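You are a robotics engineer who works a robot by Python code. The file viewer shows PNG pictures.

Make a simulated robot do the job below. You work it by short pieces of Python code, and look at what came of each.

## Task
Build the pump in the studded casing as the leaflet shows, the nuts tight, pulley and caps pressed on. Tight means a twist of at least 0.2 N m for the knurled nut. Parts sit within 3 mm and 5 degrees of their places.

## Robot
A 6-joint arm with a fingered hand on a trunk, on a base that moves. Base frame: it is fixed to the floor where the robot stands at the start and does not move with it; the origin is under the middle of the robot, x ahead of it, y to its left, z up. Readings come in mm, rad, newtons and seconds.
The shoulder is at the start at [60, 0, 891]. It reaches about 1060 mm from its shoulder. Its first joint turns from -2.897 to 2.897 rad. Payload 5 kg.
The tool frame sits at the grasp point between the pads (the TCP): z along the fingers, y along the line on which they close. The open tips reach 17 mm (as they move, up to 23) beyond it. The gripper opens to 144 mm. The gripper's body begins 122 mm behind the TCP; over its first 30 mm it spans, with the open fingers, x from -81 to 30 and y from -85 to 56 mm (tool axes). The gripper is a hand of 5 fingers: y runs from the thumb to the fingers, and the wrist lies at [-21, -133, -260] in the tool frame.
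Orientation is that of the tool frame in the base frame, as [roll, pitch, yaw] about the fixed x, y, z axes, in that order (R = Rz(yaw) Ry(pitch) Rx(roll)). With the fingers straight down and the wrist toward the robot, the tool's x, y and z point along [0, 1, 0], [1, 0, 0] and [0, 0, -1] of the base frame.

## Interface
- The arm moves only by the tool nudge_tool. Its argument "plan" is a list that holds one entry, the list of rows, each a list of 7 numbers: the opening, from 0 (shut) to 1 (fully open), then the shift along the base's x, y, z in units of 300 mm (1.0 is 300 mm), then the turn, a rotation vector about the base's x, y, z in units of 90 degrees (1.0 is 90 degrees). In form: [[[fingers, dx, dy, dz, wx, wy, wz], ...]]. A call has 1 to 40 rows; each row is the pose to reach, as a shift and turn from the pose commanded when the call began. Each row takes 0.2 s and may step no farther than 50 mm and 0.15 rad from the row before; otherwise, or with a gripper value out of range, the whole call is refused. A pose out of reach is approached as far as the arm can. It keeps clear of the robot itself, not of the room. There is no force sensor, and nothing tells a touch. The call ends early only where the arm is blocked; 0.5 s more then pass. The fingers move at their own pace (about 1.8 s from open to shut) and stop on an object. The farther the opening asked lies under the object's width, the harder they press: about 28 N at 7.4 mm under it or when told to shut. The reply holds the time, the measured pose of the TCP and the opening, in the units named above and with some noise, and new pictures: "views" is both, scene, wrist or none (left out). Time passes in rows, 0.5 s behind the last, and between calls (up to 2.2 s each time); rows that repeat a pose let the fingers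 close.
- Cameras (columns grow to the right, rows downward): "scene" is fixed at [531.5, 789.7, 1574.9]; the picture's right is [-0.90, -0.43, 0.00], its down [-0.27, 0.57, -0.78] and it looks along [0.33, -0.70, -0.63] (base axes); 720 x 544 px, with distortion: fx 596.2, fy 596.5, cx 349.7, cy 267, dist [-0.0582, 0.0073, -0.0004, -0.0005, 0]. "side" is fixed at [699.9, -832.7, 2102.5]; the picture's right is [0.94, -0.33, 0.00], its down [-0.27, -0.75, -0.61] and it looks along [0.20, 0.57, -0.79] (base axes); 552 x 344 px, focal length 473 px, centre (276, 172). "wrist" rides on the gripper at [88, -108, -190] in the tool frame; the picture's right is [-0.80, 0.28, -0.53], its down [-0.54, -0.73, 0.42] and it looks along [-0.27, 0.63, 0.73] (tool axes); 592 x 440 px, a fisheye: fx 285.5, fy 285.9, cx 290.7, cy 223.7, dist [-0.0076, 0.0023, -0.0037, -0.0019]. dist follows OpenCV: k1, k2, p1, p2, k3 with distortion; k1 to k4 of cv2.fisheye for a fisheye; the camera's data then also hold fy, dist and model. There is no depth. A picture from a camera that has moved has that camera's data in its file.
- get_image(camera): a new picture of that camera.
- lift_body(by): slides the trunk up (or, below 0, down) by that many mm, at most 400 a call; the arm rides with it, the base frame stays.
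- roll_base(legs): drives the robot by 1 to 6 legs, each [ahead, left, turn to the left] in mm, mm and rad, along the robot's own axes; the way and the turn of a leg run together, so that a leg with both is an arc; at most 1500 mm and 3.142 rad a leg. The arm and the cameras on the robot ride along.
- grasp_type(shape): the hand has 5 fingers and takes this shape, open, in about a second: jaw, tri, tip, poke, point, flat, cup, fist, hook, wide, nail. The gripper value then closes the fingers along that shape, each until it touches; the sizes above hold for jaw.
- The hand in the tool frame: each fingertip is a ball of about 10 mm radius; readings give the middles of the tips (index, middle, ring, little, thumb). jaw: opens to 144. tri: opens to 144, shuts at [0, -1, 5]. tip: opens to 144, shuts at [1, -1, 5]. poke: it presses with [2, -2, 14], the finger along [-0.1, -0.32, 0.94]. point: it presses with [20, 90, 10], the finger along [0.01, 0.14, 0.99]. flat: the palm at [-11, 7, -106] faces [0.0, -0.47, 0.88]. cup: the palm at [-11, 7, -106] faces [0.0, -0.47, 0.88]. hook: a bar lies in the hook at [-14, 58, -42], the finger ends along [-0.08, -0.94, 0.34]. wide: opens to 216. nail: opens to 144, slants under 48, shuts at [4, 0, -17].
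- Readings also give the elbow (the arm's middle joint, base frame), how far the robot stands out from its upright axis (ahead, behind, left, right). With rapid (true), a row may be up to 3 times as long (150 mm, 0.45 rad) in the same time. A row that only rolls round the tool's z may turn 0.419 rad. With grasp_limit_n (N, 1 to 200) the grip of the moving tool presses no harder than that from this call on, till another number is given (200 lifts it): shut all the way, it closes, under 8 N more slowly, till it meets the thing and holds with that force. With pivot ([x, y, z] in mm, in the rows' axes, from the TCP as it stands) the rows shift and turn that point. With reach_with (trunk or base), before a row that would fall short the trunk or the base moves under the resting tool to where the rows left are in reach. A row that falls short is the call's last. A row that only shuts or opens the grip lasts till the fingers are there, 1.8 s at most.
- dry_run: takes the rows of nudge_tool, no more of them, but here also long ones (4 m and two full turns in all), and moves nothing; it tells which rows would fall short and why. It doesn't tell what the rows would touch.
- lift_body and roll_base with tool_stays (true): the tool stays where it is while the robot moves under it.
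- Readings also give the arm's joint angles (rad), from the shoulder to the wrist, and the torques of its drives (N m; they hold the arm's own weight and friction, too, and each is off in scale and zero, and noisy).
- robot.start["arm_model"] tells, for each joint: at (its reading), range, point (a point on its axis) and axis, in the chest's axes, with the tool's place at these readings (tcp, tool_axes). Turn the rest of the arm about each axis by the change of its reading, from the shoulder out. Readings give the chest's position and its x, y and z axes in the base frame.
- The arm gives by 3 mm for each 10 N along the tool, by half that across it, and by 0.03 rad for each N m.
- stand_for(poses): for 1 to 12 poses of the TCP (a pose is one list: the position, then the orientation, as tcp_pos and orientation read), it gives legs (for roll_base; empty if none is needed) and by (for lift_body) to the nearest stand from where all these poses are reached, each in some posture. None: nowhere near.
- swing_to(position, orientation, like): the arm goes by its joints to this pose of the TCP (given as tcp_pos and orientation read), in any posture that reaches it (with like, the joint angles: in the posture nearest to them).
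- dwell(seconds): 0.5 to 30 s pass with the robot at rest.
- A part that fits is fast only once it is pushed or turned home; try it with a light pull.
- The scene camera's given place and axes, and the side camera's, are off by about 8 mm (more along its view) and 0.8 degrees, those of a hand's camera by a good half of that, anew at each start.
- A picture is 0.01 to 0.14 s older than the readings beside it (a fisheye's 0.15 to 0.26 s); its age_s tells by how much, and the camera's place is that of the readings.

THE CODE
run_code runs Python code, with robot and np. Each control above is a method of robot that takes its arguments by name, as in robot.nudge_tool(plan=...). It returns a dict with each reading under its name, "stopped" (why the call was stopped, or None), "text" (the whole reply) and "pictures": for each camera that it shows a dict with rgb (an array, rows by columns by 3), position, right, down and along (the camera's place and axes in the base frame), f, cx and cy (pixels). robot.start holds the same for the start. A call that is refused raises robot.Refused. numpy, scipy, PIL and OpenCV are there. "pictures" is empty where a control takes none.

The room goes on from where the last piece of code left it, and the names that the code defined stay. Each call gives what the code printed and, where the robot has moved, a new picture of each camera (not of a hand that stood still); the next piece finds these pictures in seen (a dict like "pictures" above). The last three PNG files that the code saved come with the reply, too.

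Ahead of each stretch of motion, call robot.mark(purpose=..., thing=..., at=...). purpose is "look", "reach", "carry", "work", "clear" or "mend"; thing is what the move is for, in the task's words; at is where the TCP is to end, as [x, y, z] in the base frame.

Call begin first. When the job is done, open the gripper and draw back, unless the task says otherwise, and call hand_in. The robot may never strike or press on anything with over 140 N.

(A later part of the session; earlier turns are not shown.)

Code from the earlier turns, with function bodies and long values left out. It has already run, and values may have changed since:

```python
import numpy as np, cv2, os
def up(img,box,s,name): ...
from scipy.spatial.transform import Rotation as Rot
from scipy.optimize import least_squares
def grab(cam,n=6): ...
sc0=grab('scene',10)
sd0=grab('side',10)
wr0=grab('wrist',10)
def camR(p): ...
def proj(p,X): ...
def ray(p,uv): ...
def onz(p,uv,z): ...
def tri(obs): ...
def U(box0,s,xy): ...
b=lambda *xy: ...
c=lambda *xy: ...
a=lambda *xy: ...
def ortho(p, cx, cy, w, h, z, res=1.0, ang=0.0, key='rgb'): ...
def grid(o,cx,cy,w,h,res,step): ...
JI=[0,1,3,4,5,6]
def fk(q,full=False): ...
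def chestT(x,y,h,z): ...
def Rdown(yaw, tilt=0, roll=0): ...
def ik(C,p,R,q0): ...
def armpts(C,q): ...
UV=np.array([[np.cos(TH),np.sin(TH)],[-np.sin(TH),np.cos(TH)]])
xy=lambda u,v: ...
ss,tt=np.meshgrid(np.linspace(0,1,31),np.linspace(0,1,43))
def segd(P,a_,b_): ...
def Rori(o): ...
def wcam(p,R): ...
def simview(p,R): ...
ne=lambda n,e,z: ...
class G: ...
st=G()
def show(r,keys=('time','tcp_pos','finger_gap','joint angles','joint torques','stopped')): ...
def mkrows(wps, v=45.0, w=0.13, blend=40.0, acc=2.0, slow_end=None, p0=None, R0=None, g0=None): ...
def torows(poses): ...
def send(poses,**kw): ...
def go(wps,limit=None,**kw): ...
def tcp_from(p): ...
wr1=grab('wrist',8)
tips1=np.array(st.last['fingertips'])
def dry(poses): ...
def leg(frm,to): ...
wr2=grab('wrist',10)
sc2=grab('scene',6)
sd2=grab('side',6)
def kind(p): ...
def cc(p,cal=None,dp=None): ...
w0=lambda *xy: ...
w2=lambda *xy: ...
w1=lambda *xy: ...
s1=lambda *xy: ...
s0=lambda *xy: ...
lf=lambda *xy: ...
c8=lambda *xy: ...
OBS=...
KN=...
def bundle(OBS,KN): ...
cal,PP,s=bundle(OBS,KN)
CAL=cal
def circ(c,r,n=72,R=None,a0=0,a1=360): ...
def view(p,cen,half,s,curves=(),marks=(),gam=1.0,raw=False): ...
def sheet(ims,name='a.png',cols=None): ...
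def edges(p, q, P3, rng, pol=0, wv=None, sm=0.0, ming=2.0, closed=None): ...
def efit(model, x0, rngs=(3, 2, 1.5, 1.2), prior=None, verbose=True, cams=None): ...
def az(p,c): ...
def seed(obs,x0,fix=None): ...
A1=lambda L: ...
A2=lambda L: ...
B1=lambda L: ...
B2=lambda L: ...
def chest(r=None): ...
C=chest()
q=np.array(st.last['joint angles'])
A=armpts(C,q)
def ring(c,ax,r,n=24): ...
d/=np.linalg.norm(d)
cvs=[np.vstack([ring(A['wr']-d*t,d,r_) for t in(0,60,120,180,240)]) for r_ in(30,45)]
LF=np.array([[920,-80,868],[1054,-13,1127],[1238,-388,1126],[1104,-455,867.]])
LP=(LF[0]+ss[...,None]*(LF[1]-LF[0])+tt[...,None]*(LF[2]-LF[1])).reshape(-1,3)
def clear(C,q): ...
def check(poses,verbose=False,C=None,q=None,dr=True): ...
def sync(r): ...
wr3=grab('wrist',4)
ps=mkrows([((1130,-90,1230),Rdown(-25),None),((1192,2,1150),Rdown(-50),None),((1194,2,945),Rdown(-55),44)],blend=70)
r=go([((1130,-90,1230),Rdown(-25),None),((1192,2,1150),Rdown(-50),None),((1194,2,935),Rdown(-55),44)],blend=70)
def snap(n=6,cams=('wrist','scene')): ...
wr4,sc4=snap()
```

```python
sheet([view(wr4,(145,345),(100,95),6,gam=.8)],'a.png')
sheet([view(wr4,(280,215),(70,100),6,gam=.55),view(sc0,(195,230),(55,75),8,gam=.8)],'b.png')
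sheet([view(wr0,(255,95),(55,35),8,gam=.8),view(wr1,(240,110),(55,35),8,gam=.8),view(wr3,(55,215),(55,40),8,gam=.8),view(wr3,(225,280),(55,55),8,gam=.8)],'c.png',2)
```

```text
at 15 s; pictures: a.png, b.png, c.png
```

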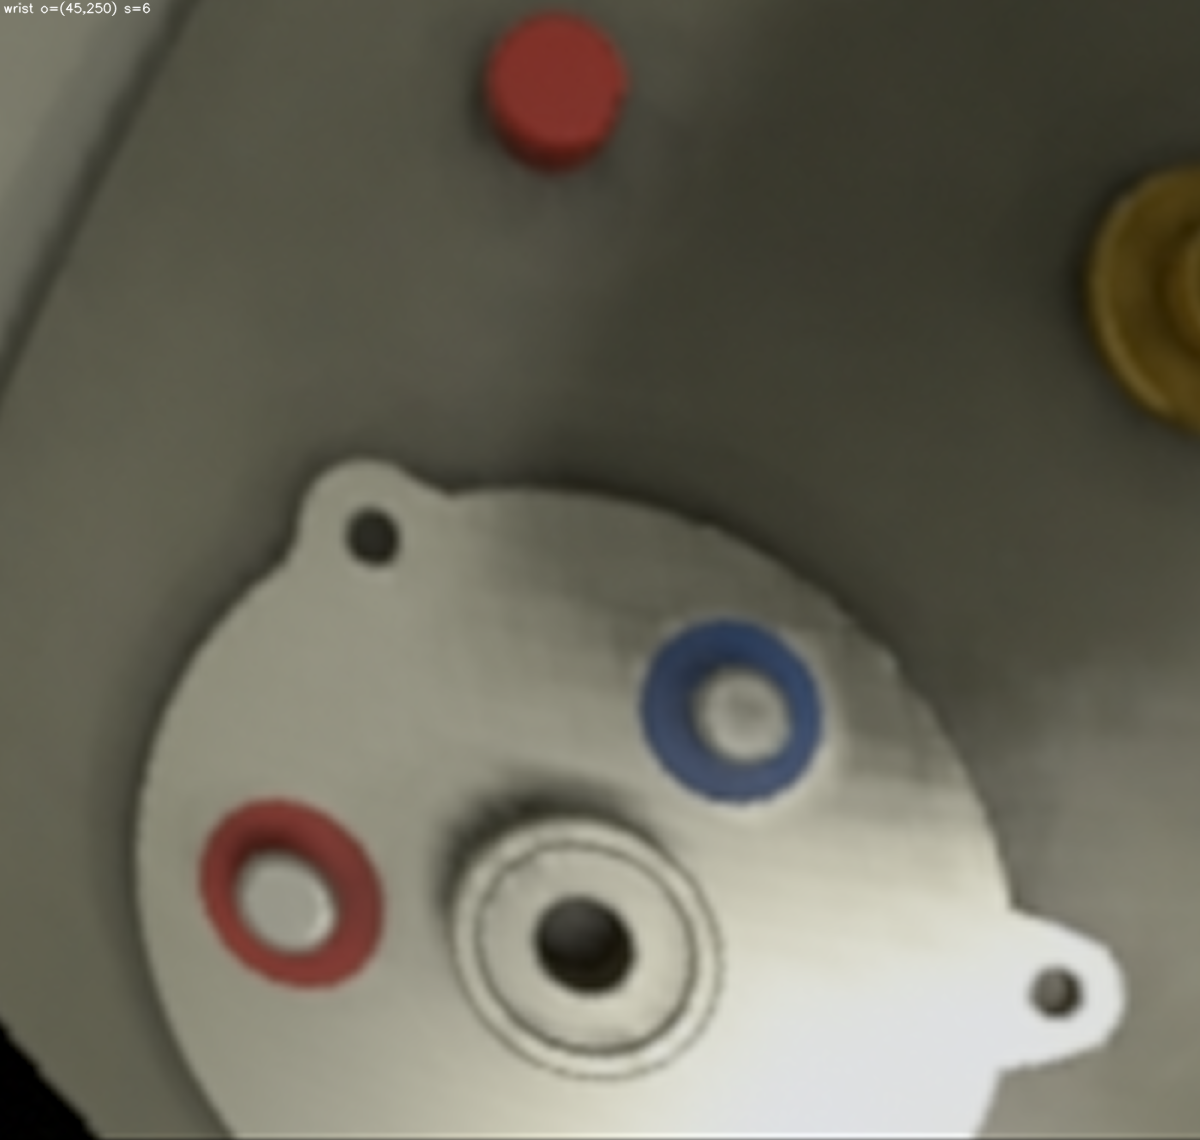

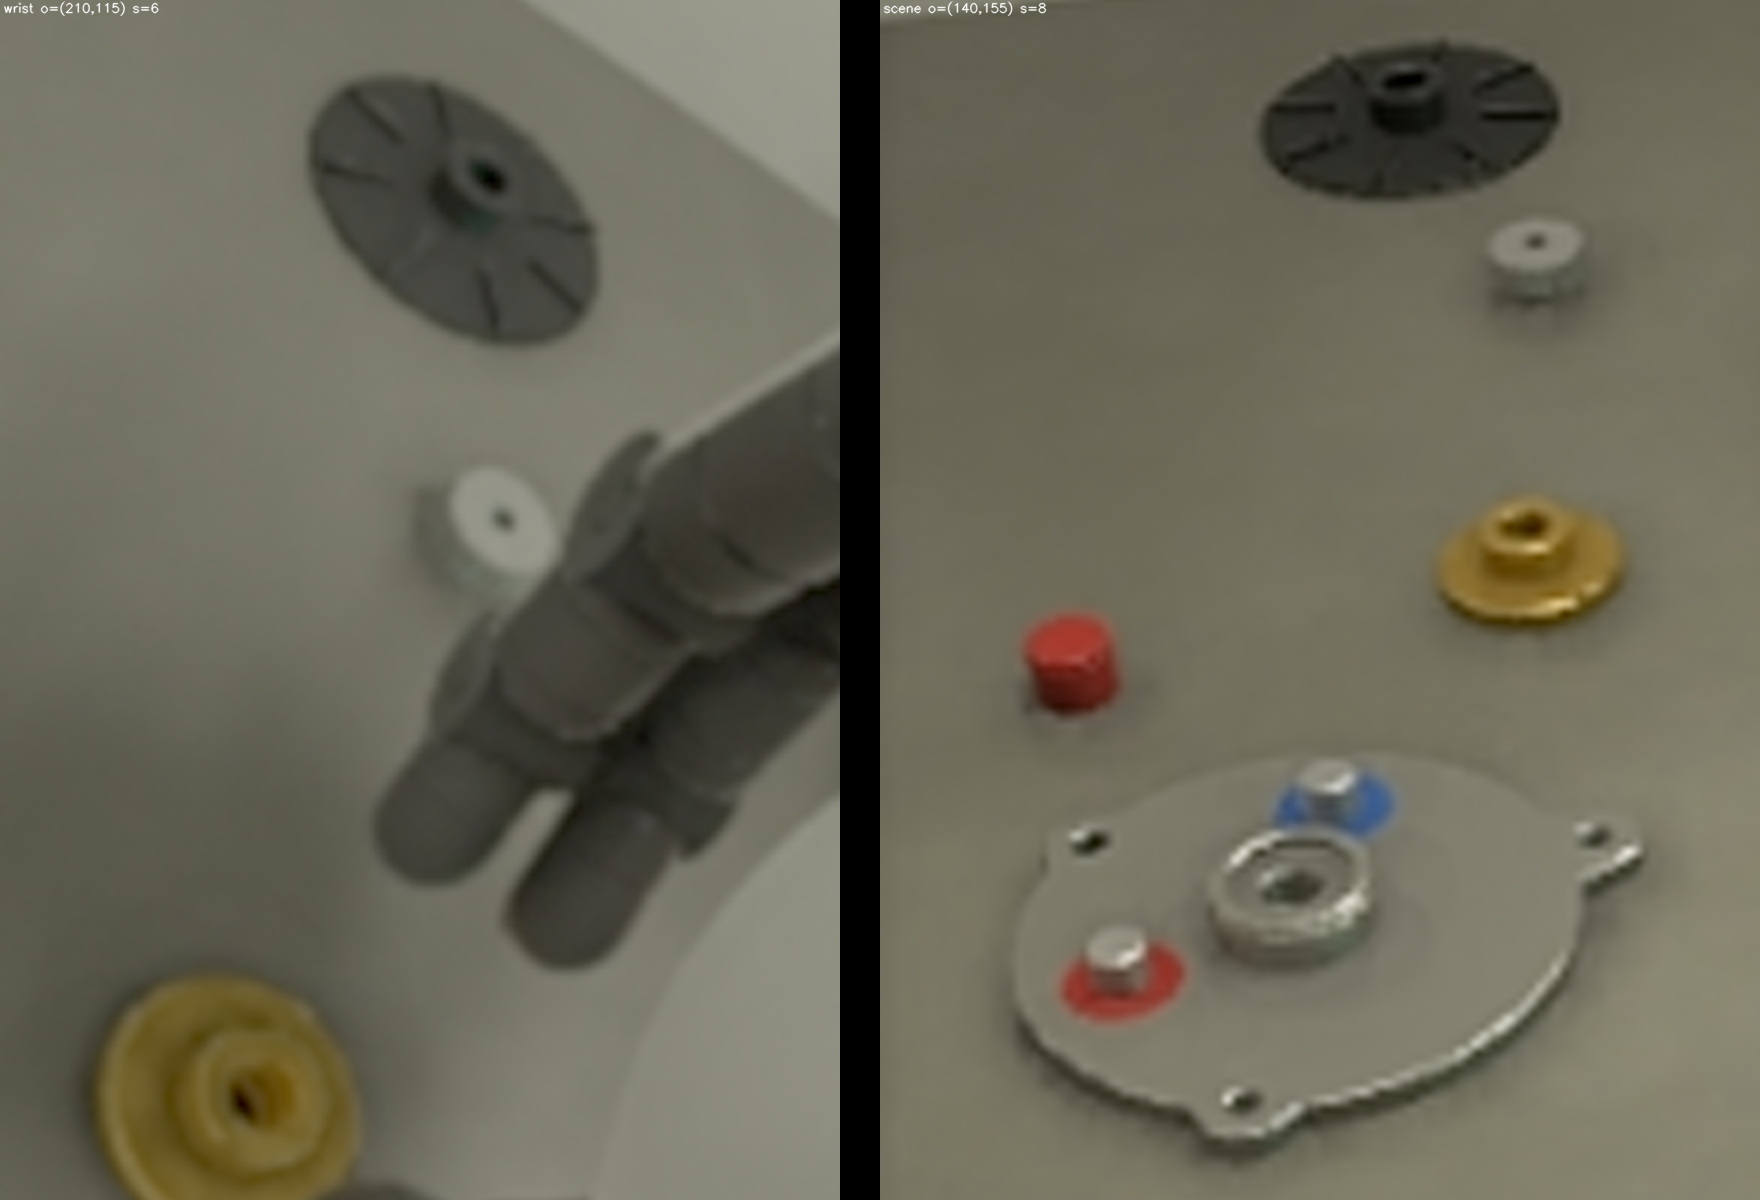

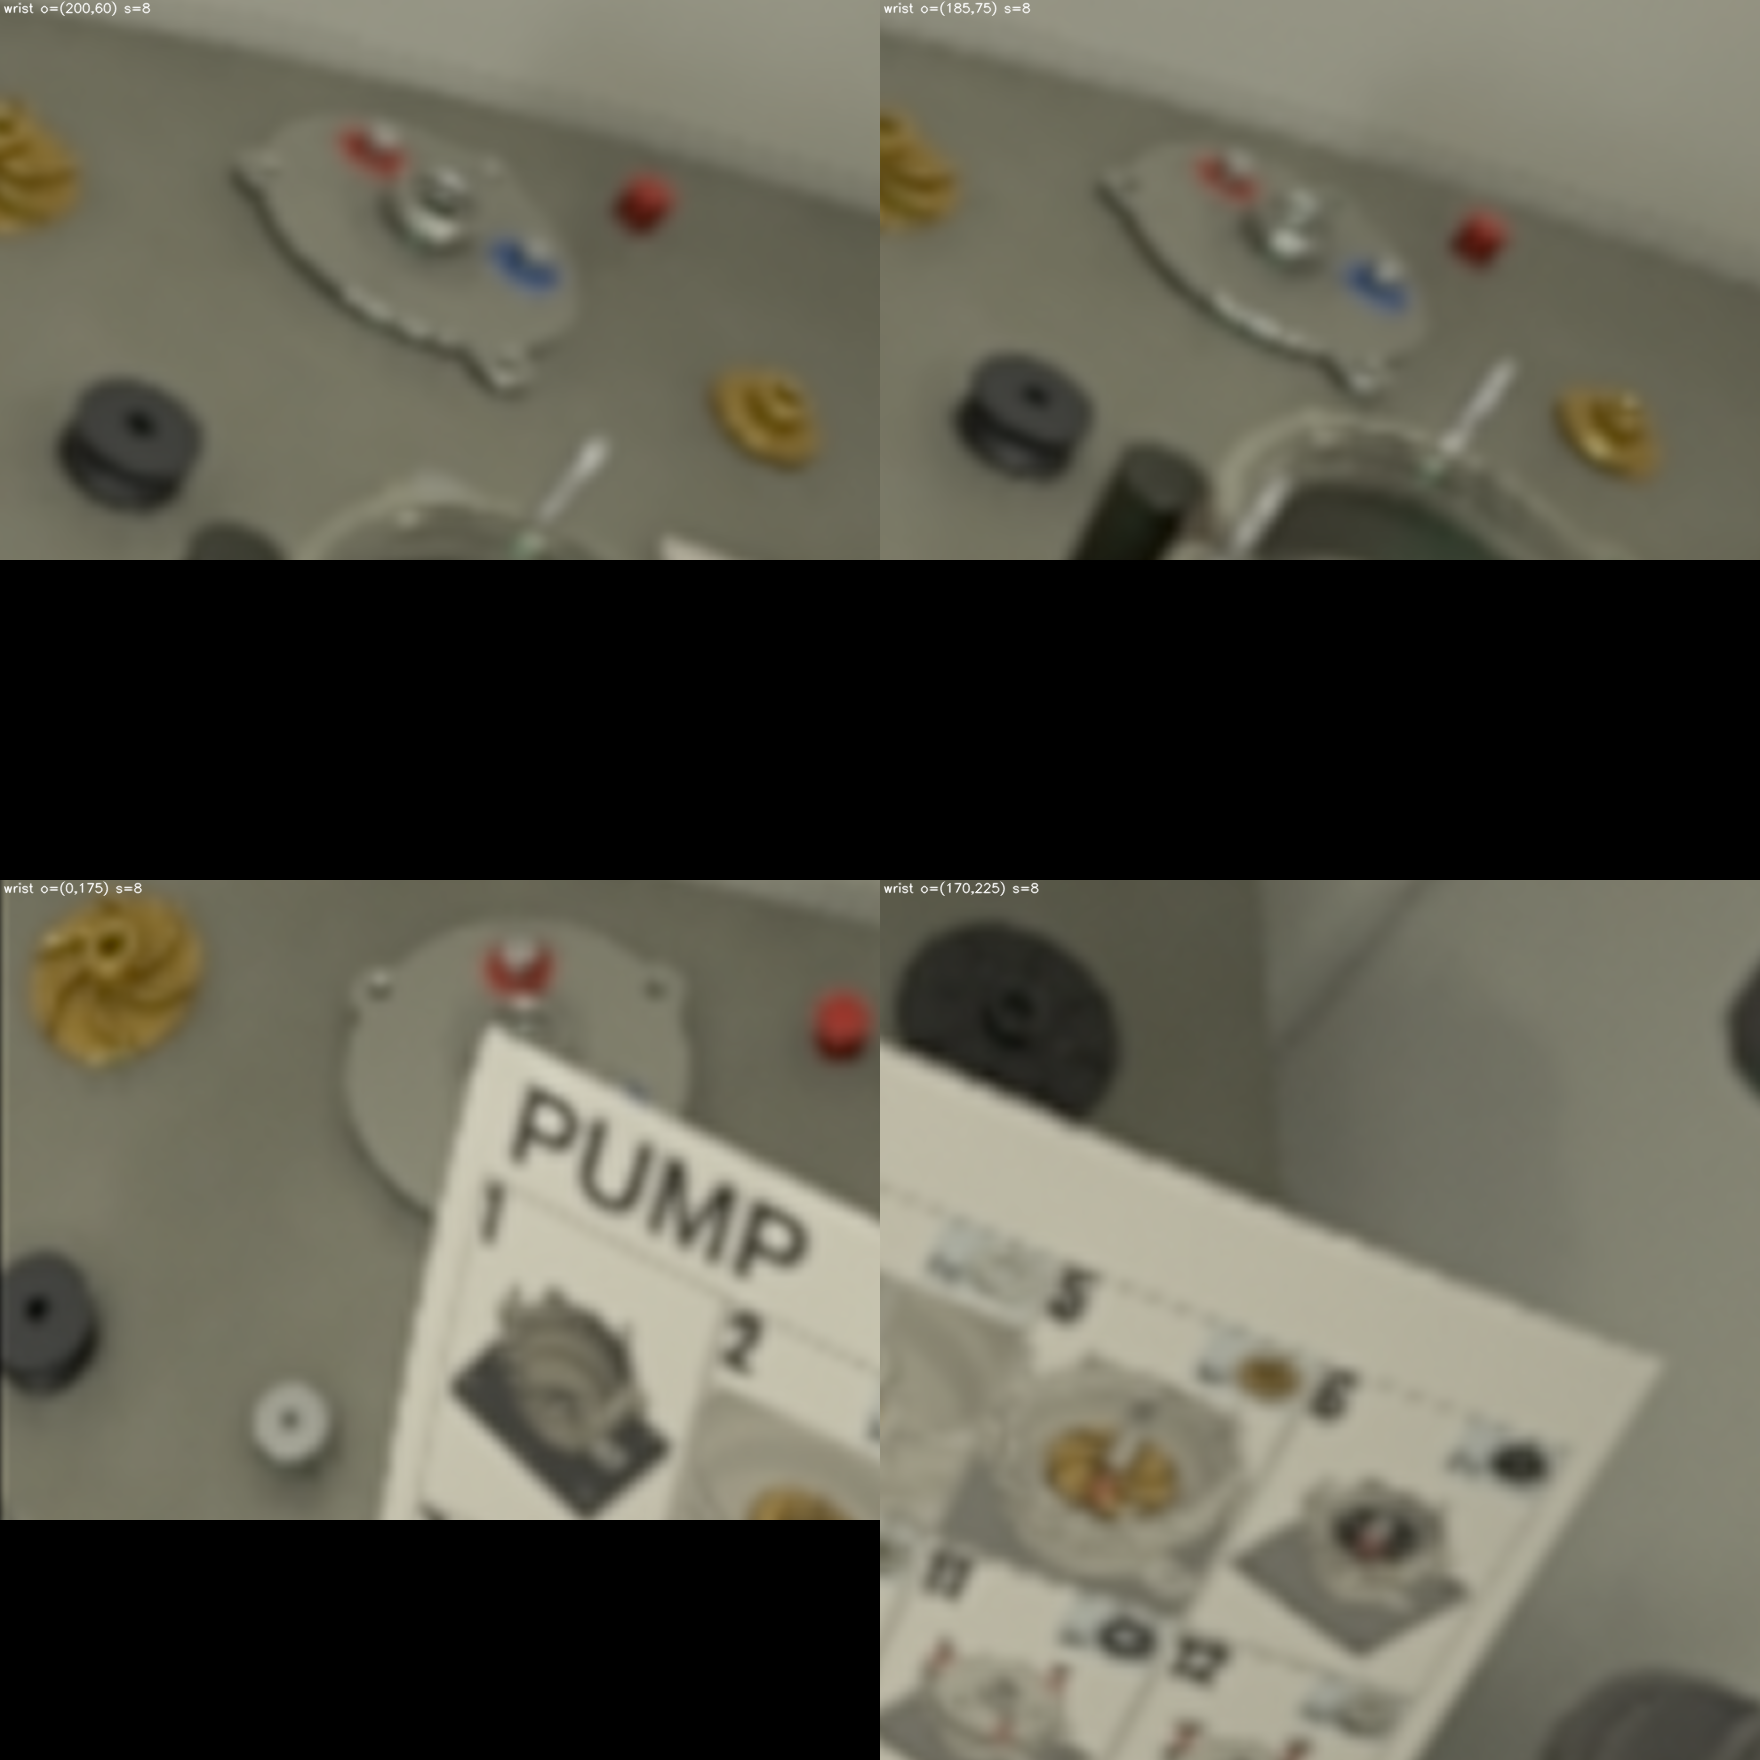

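```python
def add(p,o,s,d,off=(0,0),sg=.35):
    for k,v in d.items(): OBS.append((p,k,U(o,s,(v[0]-off[0],v[1]-off[1])),v[2] if len(v)>2 else sg))
OBS=[o for o in OBS if not(o[0] is sc0 and o[1] in('red','diff','bush'))]
add(wr4,(45,250),6,dict(red=(557,82),covH1=(372,537),covH2=(1056,992),covB=(731,711),covR=(291,893),covBp=(744,714),covRp=(286,903),covC=(586,950)))
add(wr4,(210,115),6,dict(diff=(488,177),nutC=(503,519),bush=(261,1094)))
add(sc0,(140,155),8,dict(diff=(1404,79),nutC=(1536,241),bush=(1524,524),red=(1069,643),covH1=(1089,839),covH2=(1595,834),covH3=(1242,1099),covB=(1334,806),covR=(1123,978),covBp=(1329,776),covRp=(1116,946),covC=(1289,874)),(880,0))
add(wr0,(200,60),8,dict(covB=(525,265,.5),covR=(371,154,.5)))
add(wr1,(185,75),8,dict(covB=(1376,286,.5),covR=(1225,177,.5),pulley=(1035,395),red=(1482,233,.5),stud3=(1508,367,.6),bush=(1617,410,.6)),(880,0))
add(wr3,(0,175),8,dict(imp2=(110,944),covH3=(379,990),covH1=(655,988),red=(843,1018),pulley=(36,1307),nutB=(290,1420),leafTL=(489,1020,.5),covR=(519,968,.5)),(0,880))
add(wr3,(170,225),8,dict(diff=(1016,1006),leafTR=(1668,1357,.5)),(880,880))
OBS+=[(wr4,'leafTR',(496,117),1.),(sd0,'covH1',a(445,101),.5),(sd0,'covH3',a(262,73),.5)]
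t4,R4=tcp_from(wr4); tips4=np.array(st.last['fingertips'])
TIP=[(wr1,tips1[0],w1(268,408),.7),(wr1,tips1[1],w1(355,458),.7),(wr4,tips4[0],U((210,115),6,(433,827)),.6),(wr4,tips4[1],U((210,115),6,(564,911)),.6)]
KN=KN[2:]
SAME=[('nutA','nutB'),('nutB','nutC'),('red','blue'),('imp1','imp2'),('boardc1','boardc2'),('boardc1','boardc3'),('stud1','stud2'),('stud1','stud3'),('covH1','covH2'),('covH1','covH3'),('covH1','covB'),('covH1','covR'),('covBp','covRp'),('bolt1','bolt2'),('leafTL','leafTR')]
def bundle(OBS,KN,TIP,SAME):
    names=sorted({o[1] for o in OBS}); X0=[PP[n] if n in PP else tri([(cc(o[0]),o[2]) for o in OBS if o[1]==n])[0] for n in names]
    views={}; 
    for o in OBS+KN: views.setdefault(id(o[0]),(o[0],[]))[1].append(o)
    wv=[k for k,(p,_) in views.items() if kind(p)=='wrist']; nw=len(wv)
    def unpack(x): return {'scene':x[:6],'side':x[6:12],'wrist':x[12:18]},dict(zip(wv,x[18:18+6*nw].reshape(-1,6))),dict(zip(names,x[18+6*nw:].reshape(-1,3)))
    Z=np.zeros(6); base=wcam(np.zeros(3),np.eye(3))
    def f(x):
        cal,D,P=unpack(x); res=[]
        for k,(p,os_) in views.items():
            q=cc(p,cal,D.get(k)); res.append(((proj(q,[P[o[1]] if isinstance(o[1],str) else o[1] for o in os_])-[o[2] for o in os_])/np.array([o[3] for o in os_])[:,None]).ravel())
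        q=cc(base,cal); res.append(((proj(q,[t[1] for t in TIP])-[t[2] for t in TIP])/np.array([t[3] for t in TIP])[:,None]).ravel())
        res.append([(P[a_][2]-P[b_][2])/.3 for a_,b_ in SAME if a_ in P and b_ in P])
        res.append(np.r_[x[:6]/[5,5,10,9,9,9],x[6:12]/[5,5,10,9,9,9],x[12:18]/[3,3,5,5,5,5],(x[18:18+6*nw].reshape(-1,6)/[.5,.5,.5,1.5,1.5,1.5]).ravel()])
        return np.concatenate(res)
    s=least_squares(f,np.r_[CAL['scene'],CAL['side'],CAL['wrist'],np.zeros(6*nw),np.ravel(X0)],loss='soft_l1',f_scale=1.5,max_nfev=40)
    cal,D,P=unpack(s.x); L=[o for k,(p,os_) in views.items() for o in os_]; rr=s.fun[:2*len(L)].reshape(-1,2)
    print('rms',rr.std().round(2),[(kind(o[0]),o[1] if isinstance(o[1],str) else 'tip',r_.round(1).tolist()) for o,r_ in zip(L,rr) if np.abs(r_).max()>1.8]); print('tips',s.fun[2*len(L):2*len(L)+2*len(TIP)].round(1))
    sdv=np.sqrt(np.diag(np.linalg.inv(s.jac.T@s.jac))); print({k:v.round(2) for k,v in cal.items()},'sd wrist',sdv[12:18].round(2),'sd pts',np.median(sdv[18+6*nw:].reshape(-1,3),0).round(2))
    for k in wv: views[k][0]['dp']=D[k]; print('   dp',D[k].round(1))
    CAL.update(cal); PP.update(P)
bundle(OBS,KN,TIP,SAME)
for k,v in PP.items(): print(k,v.round(1))
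```

```text
rms 0.45 [('scene', 'leafTR', [-0.8, -1.9]), ('wrist', 'bush', [1.9, -0.1])]
tips [-0.8  0.7  1.3  0.7 -0.9 -1.2  0.2 -0.5]
{'scene': array([-1.94,  1.73, -0.71,  1.76, -3.82, 12.48]), 'side': array([ 0.25, -1.14, -6.23,  4.32,  0.72, -2.35]), 'wrist': array([ 1.38, -3.21, -4.4 , -3.19, -5.25,  2.13])} sd wrist [0.53 0.57 1.18 1.58 1.43 1.73] sd pts [0.91 1.12 1.25]
   dp [ 0.   0.2  0.  -0.2 -0.4  2.6]
   dp [ 0.5 -0.1  0.3  0.8 -0.1 -1.4]
   dp [-0.1  0.1  0.1 -0.4  0.1  0.7]
   dp [-0.1 -0.1 -0.1 -0.4  0.  -0.7]
   dp [-0.3 -0.1 -0.3  0.2  0.7 -0.4]
bear [820.8 298.1 873.2]
blue [695.3  23.1 876.4]
boardc1 [789.  168.6 866.5]
boardc2 [640.7  37.3 866.4]
boardc3 [610.6 369.7 866.5]
bolt1 [947.3   6.5 881.9]
bolt2 [756.9  39.6 881.9]
bush [1199.2    1.6  878.8]
diff [1367.1 -174.3  876.8]
imp1 [714.  368.6 879.8]
imp2 [1047.6  274.6  879.8]
leafBL [921.2 -79.3 869.3]
leafTL [1056.   -10.9 1127.3]
leafTR [1242.2 -387.6 1127.2]
nutA [904.1 253.5 876.4]
nutB [1018.7   74.9  876.5]
orange [771.  -91.2 872.1]
pulley [961.3 161.6 878.8]
red [1272.9   91.6  876.3]
shafttop [ 741.5  179.5 1007. ]
stud1 [846.1 -38.8 999.7]
stud2 [799.9  71.7 999.7]
stud3 [911.3  46.7 999.7]
wwash [703.9 145.2 882.3]
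covB [1179.2  109.3  870. ]
covBp [1178.9  109.1  879.3]
covC [1160.8  147.3  883.2]
covH1 [1223.3  145.7  870. ]
covH2 [1117.3   90.1  869.9]
covH3 [1132.6  203.9  869.9]
covR [1183.4  182.6  869.9]
covRp [1183.3  182.6  879.3]
nutC [1280.1 -117.4  876.4]
at 15 s; pictures: none, as the robot has not moved
```

```python
YEL=np.array([.7,.3,-1.])
def arcs(p,c,r,a0,a1,n=40,R=None):  # angles relative to the direction toward the camera
    A0=az(p,c); return circ(c,r,n,R,A0+a0,A0+a1)
def m(x):
    c=np.array([x[0],x[1],x[2]])
    return [dict(p=wr4,P=arcs(wr4,c,x[3],95,265),wv=YEL),dict(p=sc0,P=arcs(sc0,c,x[3],90,140,12),wv=YEL),dict(p=sc0,P=arcs(sc0,c,x[3],220,270,12),wv=YEL),
            dict(p=wr4,P=arcs(wr4,[x[0],x[1],x[4]],x[3],-85,85),wv=YEL),dict(p=sc0,P=arcs(sc0,[x[0],x[1],x[4]],x[3],-85,85),wv=YEL)]
x=efit(m,[1199.2,1.6,865,24,861])
cv=[circ([x[0],x[1],x[2]],x[3]),circ([x[0],x[1],x[4]],x[3]),circ([x[0],x[1],878.8],11,36),circ([x[0],x[1],878.8],6.5,24),circ([x[0],x[1],x[2]],11,36)]
sheet([view(wr4,PP['bush']-[0,0,8],32,13,cv,gam=.55),view(sc0,PP['bush']-[0,0,8],16,26,cv,gam=.8)],'a.png')
```

```text
fit [1199.08    1.46  867.83   23.73  865.9 ] +- [0.11 0.19 0.44 0.14 0.28] n [35, 12, 12, 40, 40] med 0.125
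at 15 s; pictures: a.png
```

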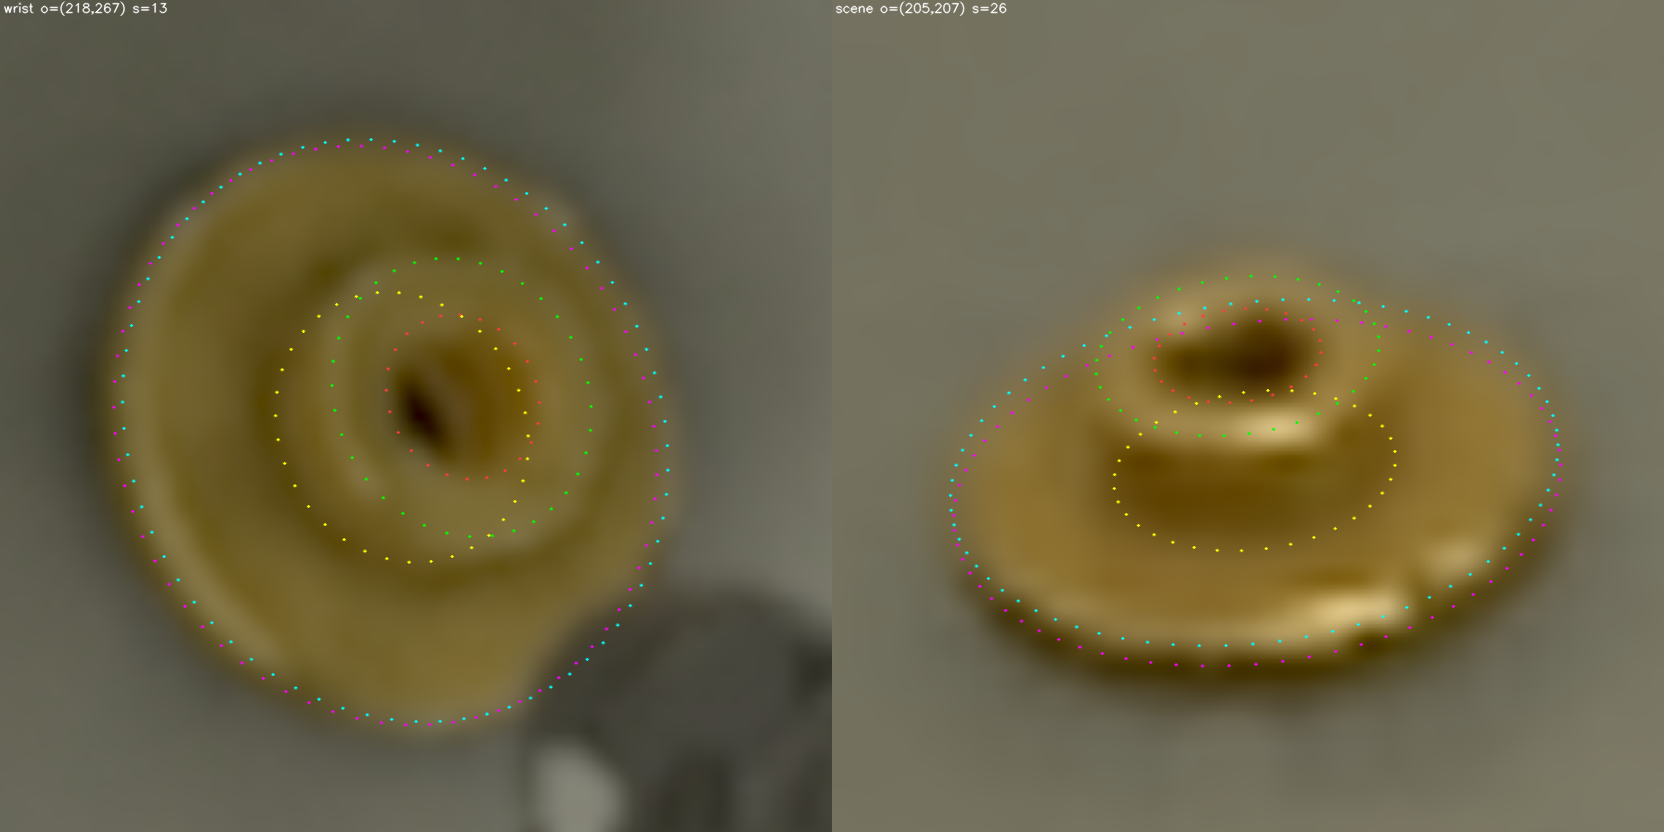

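```python
def true_tcp(p):
    t,R=tcp_from(p); d=p.get('dp')
    return (t,R) if d is None else (t+d[:3],Rot.from_rotvec(d[3:]/1000).as_matrix()@R)
ERR=np.array([-0.3,-1.6,0.3])
Rg=Rdown(-55,-2.2); tgt=np.array([1199.1,1.5,882.4])-Rg@[0.6,1.5,0]*[1,1,0]-ERR
ps=mkrows([(tgt+[0,0,22],Rg,36),(tgt,Rg,32)],v=14,blend=10); check(ps)
r=send(ps); print(r['fingertips'])
r=send([(st.p,st.R,0.)],grasp_limit_n=10); print(r['fingertips'])
wr5,sc5=snap()
sheet([view(wr5,PP['bush'],60,7,gam=.6),view(sc5,PP['bush']+[0,0,10],30,14,gam=.7)],'a.png')
```

```text
n 6 min clear [41 45 36] max dq 0.03 min|q6| 1.59 q end [-0.55  1.15  0.    0.89 -1.16  1.59  1.55]
every row is in reach
{'time': 16.7, 'tcp_pos': [1199.0, 4.7, 883.6], 'finger_gap': 31.5, 'joint angles': [-0.553, 1.154, 0.0, 0.88, -1.161, 1.595, 1.55], 'joint torques': [0.63, -24.96, -1.07, -17.82, -1.87, 0.11, -0.08], 'stopped': None} yaw -55.17 z [ 0.022 -0.029 -0.999] chest z 1179.0
  rows 6 err [1.  0.7 1.5] [ 0.002  0.    -0.003]
[[12.4, 25.9, 6.9], [-11.4, 25.3, 5.1], [-34.2, -10.5, -77.6], [-51.8, -10.9, -88.3], [0.0, -27.0, 3.5]]
{'time': 17.8, 'tcp_pos': [1199.1, 3.4, 882.8], 'finger_gap': 18.7, 'joint angles': [-0.552, 1.155, 0.0, 0.874, -1.166, 1.602, 1.545], 'joint torques': [-0.11, -23.83, -1.01, -16.59, -1.34, -0.21, -0.03], 'stopped': None} yaw -55.16 z [ 0.022 -0.034 -0.999] chest z 1178.9
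  rows 1 err [ 1.1 -0.6  0.7] [-0.002 -0.    -0.003]
[[11.5, 20.2, 4.7], [-12.4, 19.2, 5.5], [-35.2, -9.6, -79.7], [-51.3, -11.2, -88.5], [-0.4, -17.8, 3.9]]
  cam-tcp err [0.57 0.63 2.12] [-0.002 -0.001  0.   ]
at 18 s; pictures: scene, wrist, side, a.png
```

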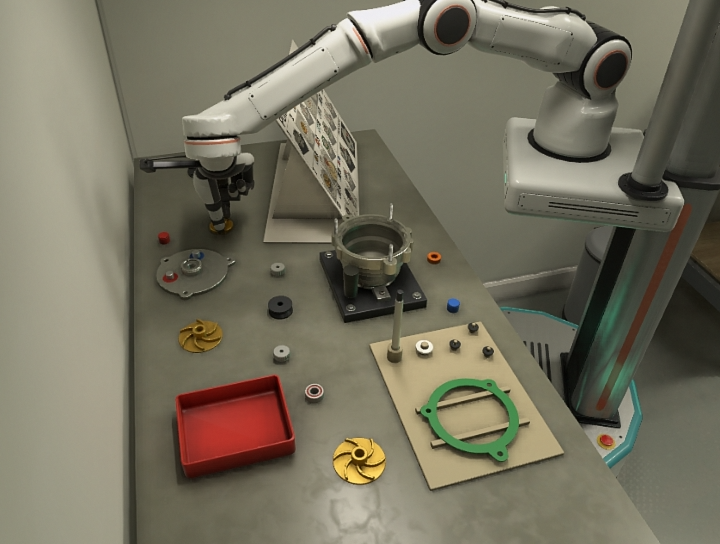

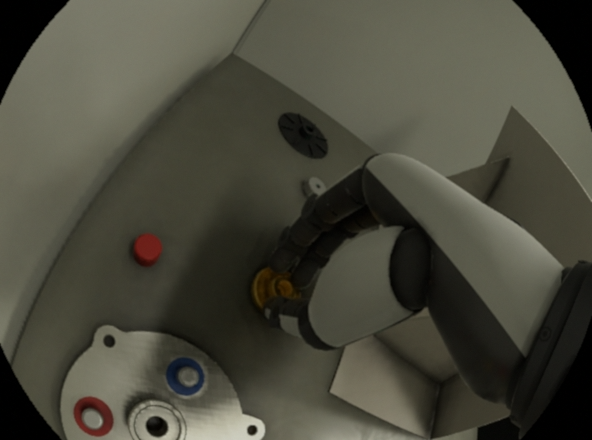

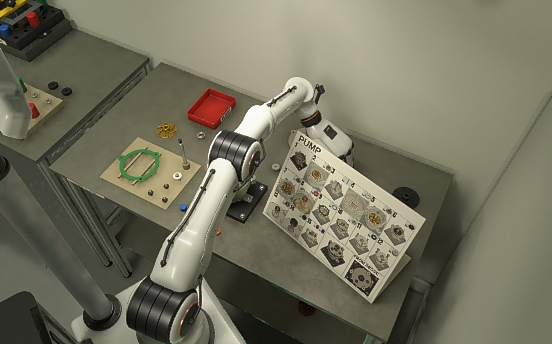

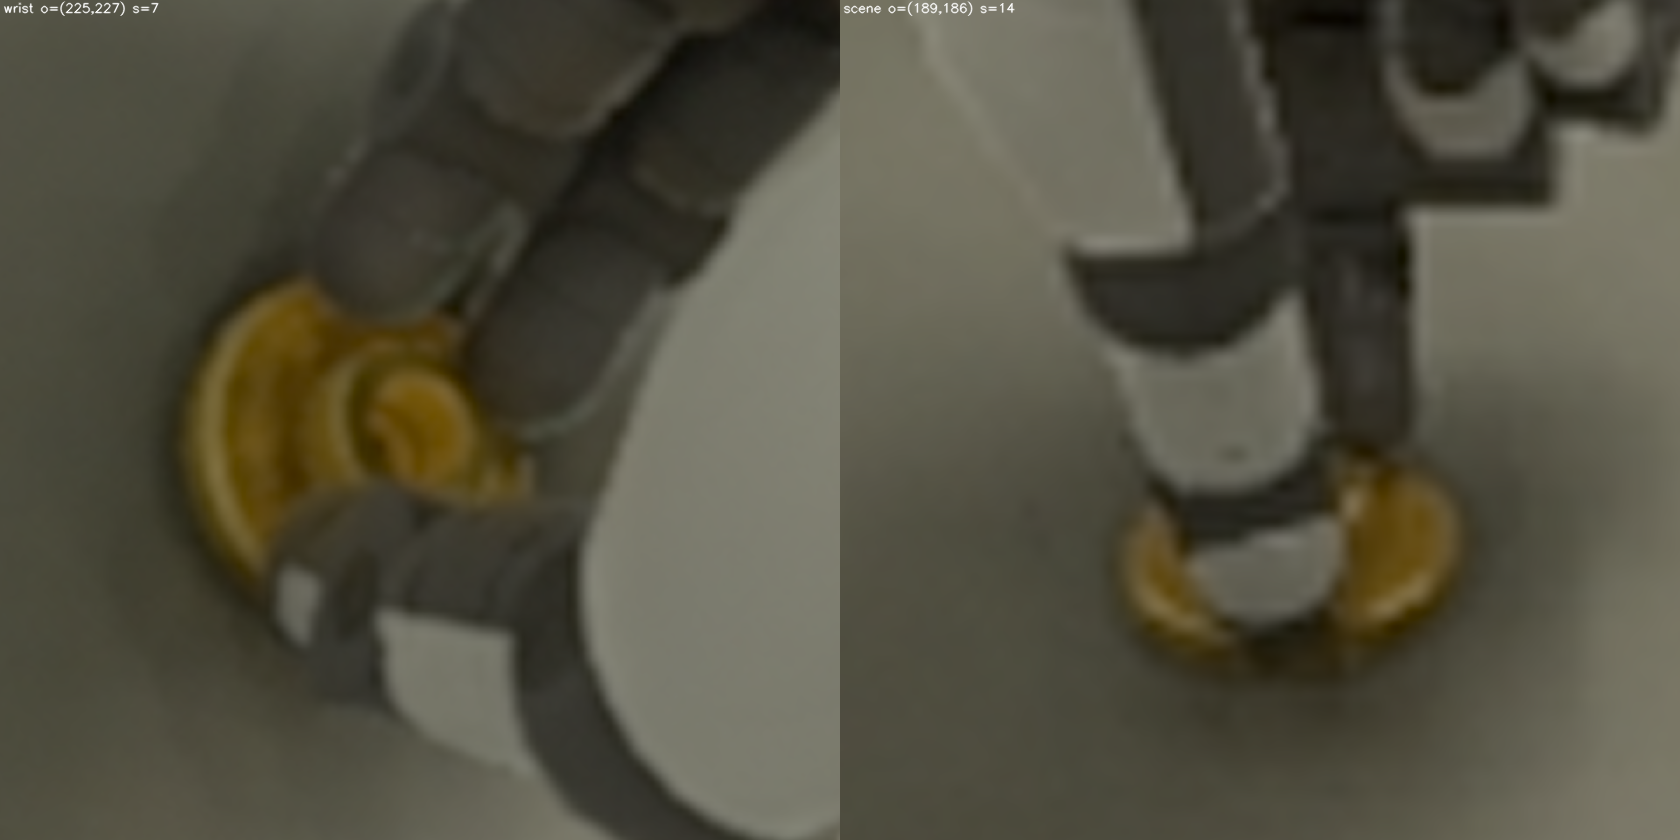

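```python
C=chest()
for zc in(1181,1100,1020,950):
    C2=C.copy(); C2[2,3]=zc
    for z in(930,1030):
        print(zc,z,[ (yw,)+tuple(ik(C2,(850,23,z),Rdown(yw,-2),[-.9,.2,0,2,-1,.8,1.])[0][[1,3,5]].round(2).tolist()) for yw in(0,25,45,60,80)])
ps=mkrows([(st.p+[0,0,60],None,None),((1170,70,1050),Rdown(-40,-2.2),None),((1020,130,1060),Rdown(0,-2.2),None),((850,23,1040),Rdown(22,-2.2),None)],blend=[30,80,80],v=40)
check(ps,True)
```

```text
1181 930 [(0, 0.37, 2.16, 0.89), (25, 0.27, 2.31, 0.54), (45, 0.23, 2.37, 0.27), (60, 0.23, 2.37, -0.16), (80, 0.27, 2.31, -0.37)]
1181 1030 [(0, 0.16, 2.12, 1.05), (25, 0.04, 2.27, 0.65), (45, -0.01, 2.33, 0.31), (60, -0.01, 2.33, 0.17), (80, 0.04, 2.27, -0.44)]
1100 930 [(0, 0.2, 2.13, 1.02), (25, 0.08, 2.28, 0.62), (45, 0.03, 2.34, 0.27), (60, 0.03, 2.34, 0.11), (80, 0.08, 2.28, 0.41)]
1100 1030 [(0, 0.05, 2.03, 1.21), (25, -0.09, 2.18, 0.81), (45, -0.15, 2.24, 0.51), (60, -0.15, 2.24, 0.43), (80, -0.09, 2.18, 0.61)]
1020 930 [(0, 0.07, 2.06, 1.17), (25, -0.06, 2.21, 0.77), (45, -0.12, 2.26, 0.46), (60, -0.12, 2.26, 0.36), (80, -0.06, 2.2, 0.57)]
1020 1030 [(0, -0.03, 1.91, 1.39), (25, -0.16, 2.05, 0.99), (45, -0.22, 2.1, 0.74), (60, -0.22, 2.1, 0.67), (80, -0.16, 2.05, 0.82)]
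950 930 [(0, -0.0, 1.96, 1.32), (25, -0.14, 2.1, 0.92), (45, -0.2, 2.16, 0.65), (60, -0.2, 2.16, 0.58), (80, -0.14, 2.1, 0.74)]
950 1030 [(0, -0.05, 1.77, 1.56), (25, -0.19, 1.9, 1.17), (45, -0.25, 1.96, 0.93), (60, -0.25, 1.95, 0.88), (80, -0.19, 1.9, 1.0)]
    [1198.    4.  892.] [-0.55  1.14  0.89 -1.16  1.6   1.54] 0.0 (47, 58, 36)
    [1198.    4.  920.] [-0.55  1.09  0.89 -1.18  1.64  1.5 ] 0.0 (66, 51, 36)
    [1194.   13.  956.] [-0.57  1.04  0.9  -1.19  1.67  1.44] 0.0 (74, 48, 36)
    [1186.   32.  988.] [-0.59  1.    0.9  -1.2   1.68  1.37] 0.0 (90, 51, 39)
    [1175.   52. 1018.] [-0.62  0.95  0.91 -1.2   1.67  1.31] 0.0 (111, 55, 45)
    [1154.   70. 1038.] [-0.66  0.87  1.   -1.18  1.59  1.29] 0.0 (126, 52, 64)
    [1130.   84. 1049.] [-0.69  0.79  1.12 -1.15  1.49  1.28] 0.0 (136, 42, 90)
    [1104.   96. 1054.] [-0.73  0.71  1.23 -1.13  1.38  1.28] 0.0 (145, 37, 118)
    [1077.  106. 1056.] [-0.76  0.64  1.34 -1.11  1.27  1.28] 0.0 (154, 37, 138)
    [1048.  112. 1057.] [-0.79  0.56  1.46 -1.1   1.17  1.28] 0.0 (164, 39, 152)
    [1015.  111. 1057.] [-0.83  0.48  1.59 -1.09  1.06  1.29] 0.0 (176, 45, 175)
    [ 978.  101. 1055.] [-0.86  0.38  1.74 -1.09  0.96  1.31] 0.0 (189, 51, 206)
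    [ 945.   83. 1051.] [-0.89  0.29  1.88 -1.11  0.88  1.34] 0.0 (203, 56, 242)
    [ 914.   63. 1047.] [-0.92  0.2   2.01 -1.12  0.82  1.38] 0.0 (221, 66, 278)
    [ 882.   43. 1044.] [-0.95  0.12  2.13 -1.15  0.76  1.41] 0.0 (243, 82, 314)
    [ 858.   28. 1041.] [-0.98  0.05  2.22 -1.16  0.73  1.43] 0.0 (260, 96, 341)
    [ 850.   23. 1040.] [-0.99  0.03  2.25 -1.17  0.72  1.43] 0.0 (266, 102, 350)
n 17 min clear [47 37 36] max dq 0.15 min|q6| 0.72 q end [-0.99  0.03  0.    2.25 -1.17  0.72  1.43]
every row is in reach
at 18 s; pictures: scene, wrist, side
```

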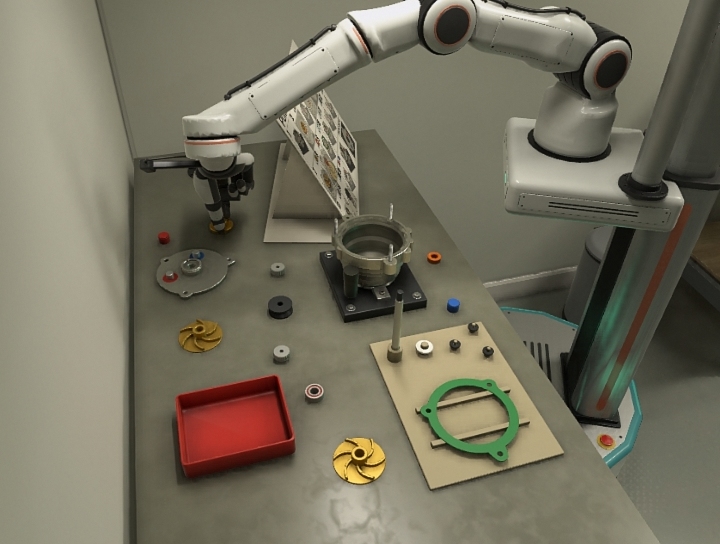

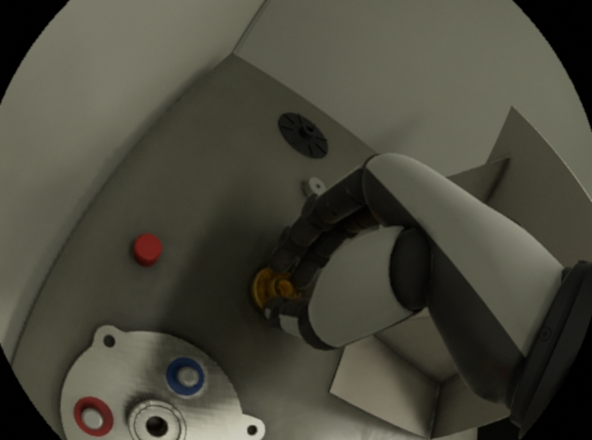

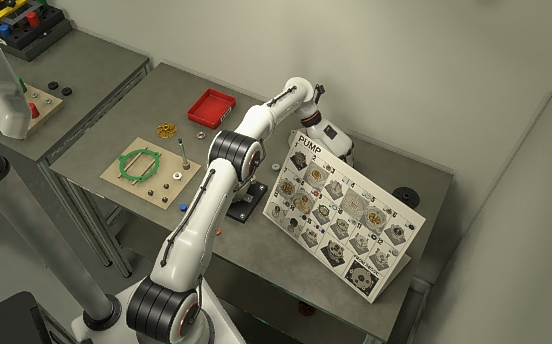

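```python
robot.mark(purpose='carry',thing='bronze bush',at=[850,23,935])
r=go([(st.p+[0,0,35],None,None)],v=12)
wr6,=snap(4,('wrist',)); print(r['fingertips'])
if r['finger_gap']>16:
    r=go([(st.p+[0,0,30],None,None),((1170,70,1050),Rdown(-40,-2.2),None),((1020,130,1060),Rdown(0,-2.2),None),((850,23,1045),Rdown(22,-2.2),None)],blend=[30,80,80],v=40)
    print(r['fingertips'])
    wr7,sc7,sd7=snap(8,('wrist','scene','side'))
    sheet([view(wr7,(240,290),(110,100),5,gam=.7)],'a.png')
    sheet([view(sc7,st.p+[0,0,40],(75,75),8,gam=.7)],'b.png')
```

```text
{'time': 19.3, 'tcp_pos': [1198.4, 4.7, 916.5], 'finger_gap': 0.0, 'joint angles': [-0.553, 1.101, 0.0, 0.89, -1.173, 1.639, 1.504], 'joint torques': [0.08, -25.72, -1.26, -19.11, -2.08, -0.2, 0.0], 'stopped': None} yaw -55.11 z [ 0.021 -0.031 -0.999] chest z 1178.9
  rows 5 err [ 0.4  0.7 -0.6] [ 0.001  0.001 -0.002]
  cam-tcp err [ 0.4  -0.09  0.27] [0.001 0.002 0.003]
[[11.9, 11.4, 5.8], [-12.4, 8.6, 5.5], [-35.8, -9.9, -79.5], [-50.9, -11.8, -88.3], [-0.3, -10.7, 3.9]]
at 19 s; pictures: scene, wrist, side
```

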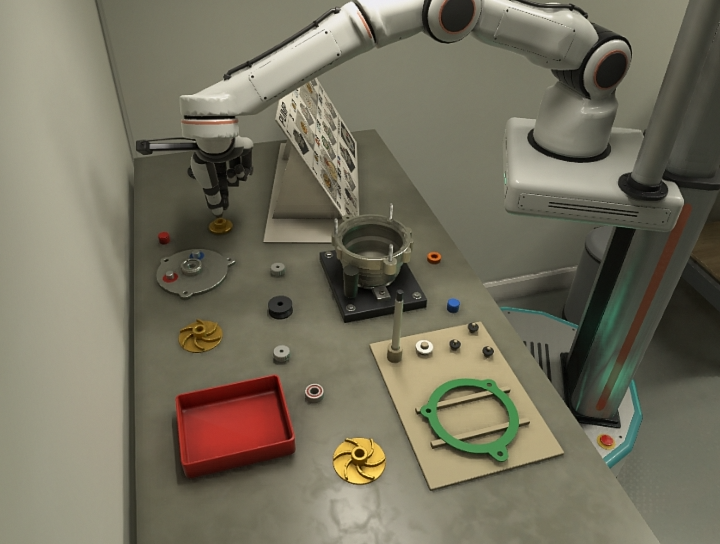

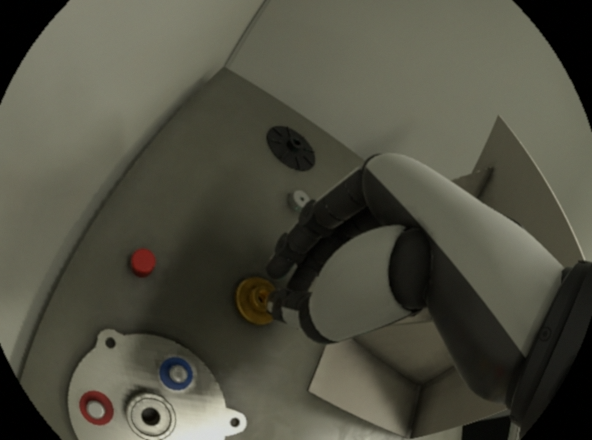

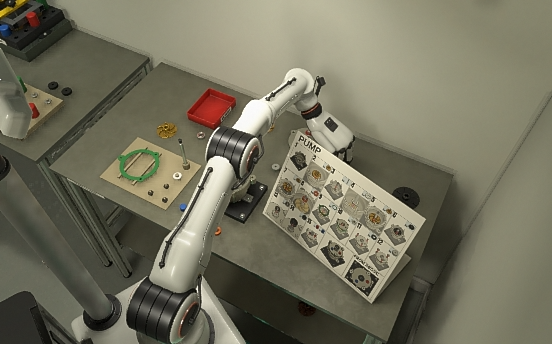

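```python
sc6=grab('scene',4)
def ballsil(q,c,r,n=60,a0=0,a1=360):
    d=np.array(c)-q['position']; L=np.linalg.norm(d); d/=L; e1=q['right']-d*(q['right']@d); e1/=np.linalg.norm(e1); e2=np.cross(d,e1)
    return circ(np.array(c)-d*r*r/L,r*np.sqrt(1-r*r/L/L),n,np.stack([e1,e2,d],1),a0,a1)
def tipsw(p,pw=None):
    t,R=true_tcp(pw or p); return np.array(p['rd']['fingertips'])@R.T+t
def bushc(c): return [circ([c[0],c[1],867.8],23.8),circ([c[0],c[1],878.8],12,36),circ([c[0],c[1],878.8],6.5,24)]
ims=[]
for p,pw in((wr4,wr4),(wr5,wr5),(wr6,wr6),(sc4,wr4),(sc5,wr5),(sc6,wr6)):
    if p is sc6: p['rd']=wr6['rd']
    T_=tipsw(p,pw); print(T_[[0,1,4]].round(1).tolist())
    cv=[np.vstack([ballsil(cc(p),T_[i],10,30) for i in(0,1,4)])]+bushc([1199.1,1.5])
    ims.append(view(p,T_[[0,1,4]].mean(0)-[0,0,10],50 if kind(p)=='wrist' else 25,6 if kind(p)=='wrist' else 12,cv,gam=.6))
sheet(ims,'a.png',3)
```

```text
[[1223.1, -17.7, 929.5], [1201.9, -32.3, 929.8], [1174.8, 27.8, 931.2]]
[[1219.7, -5.5, 880.3], [1199.6, -18.4, 879.5], [1188.2, 18.8, 879.6]]
[[1214.9, 1.3, 912.0], [1193.4, -10.4, 912.2], [1192.1, 12.3, 913.1]]
[[1223.1, -17.7, 929.5], [1201.9, -32.3, 929.8], [1174.8, 27.8, 931.2]]
[[1219.7, -5.5, 880.3], [1199.6, -18.4, 879.5], [1188.2, 18.8, 879.6]]
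[[1214.9, 1.3, 912.0], [1193.4, -10.4, 912.2], [1192.1, 12.3, 913.1]]
at 19 s; pictures: a.png
```

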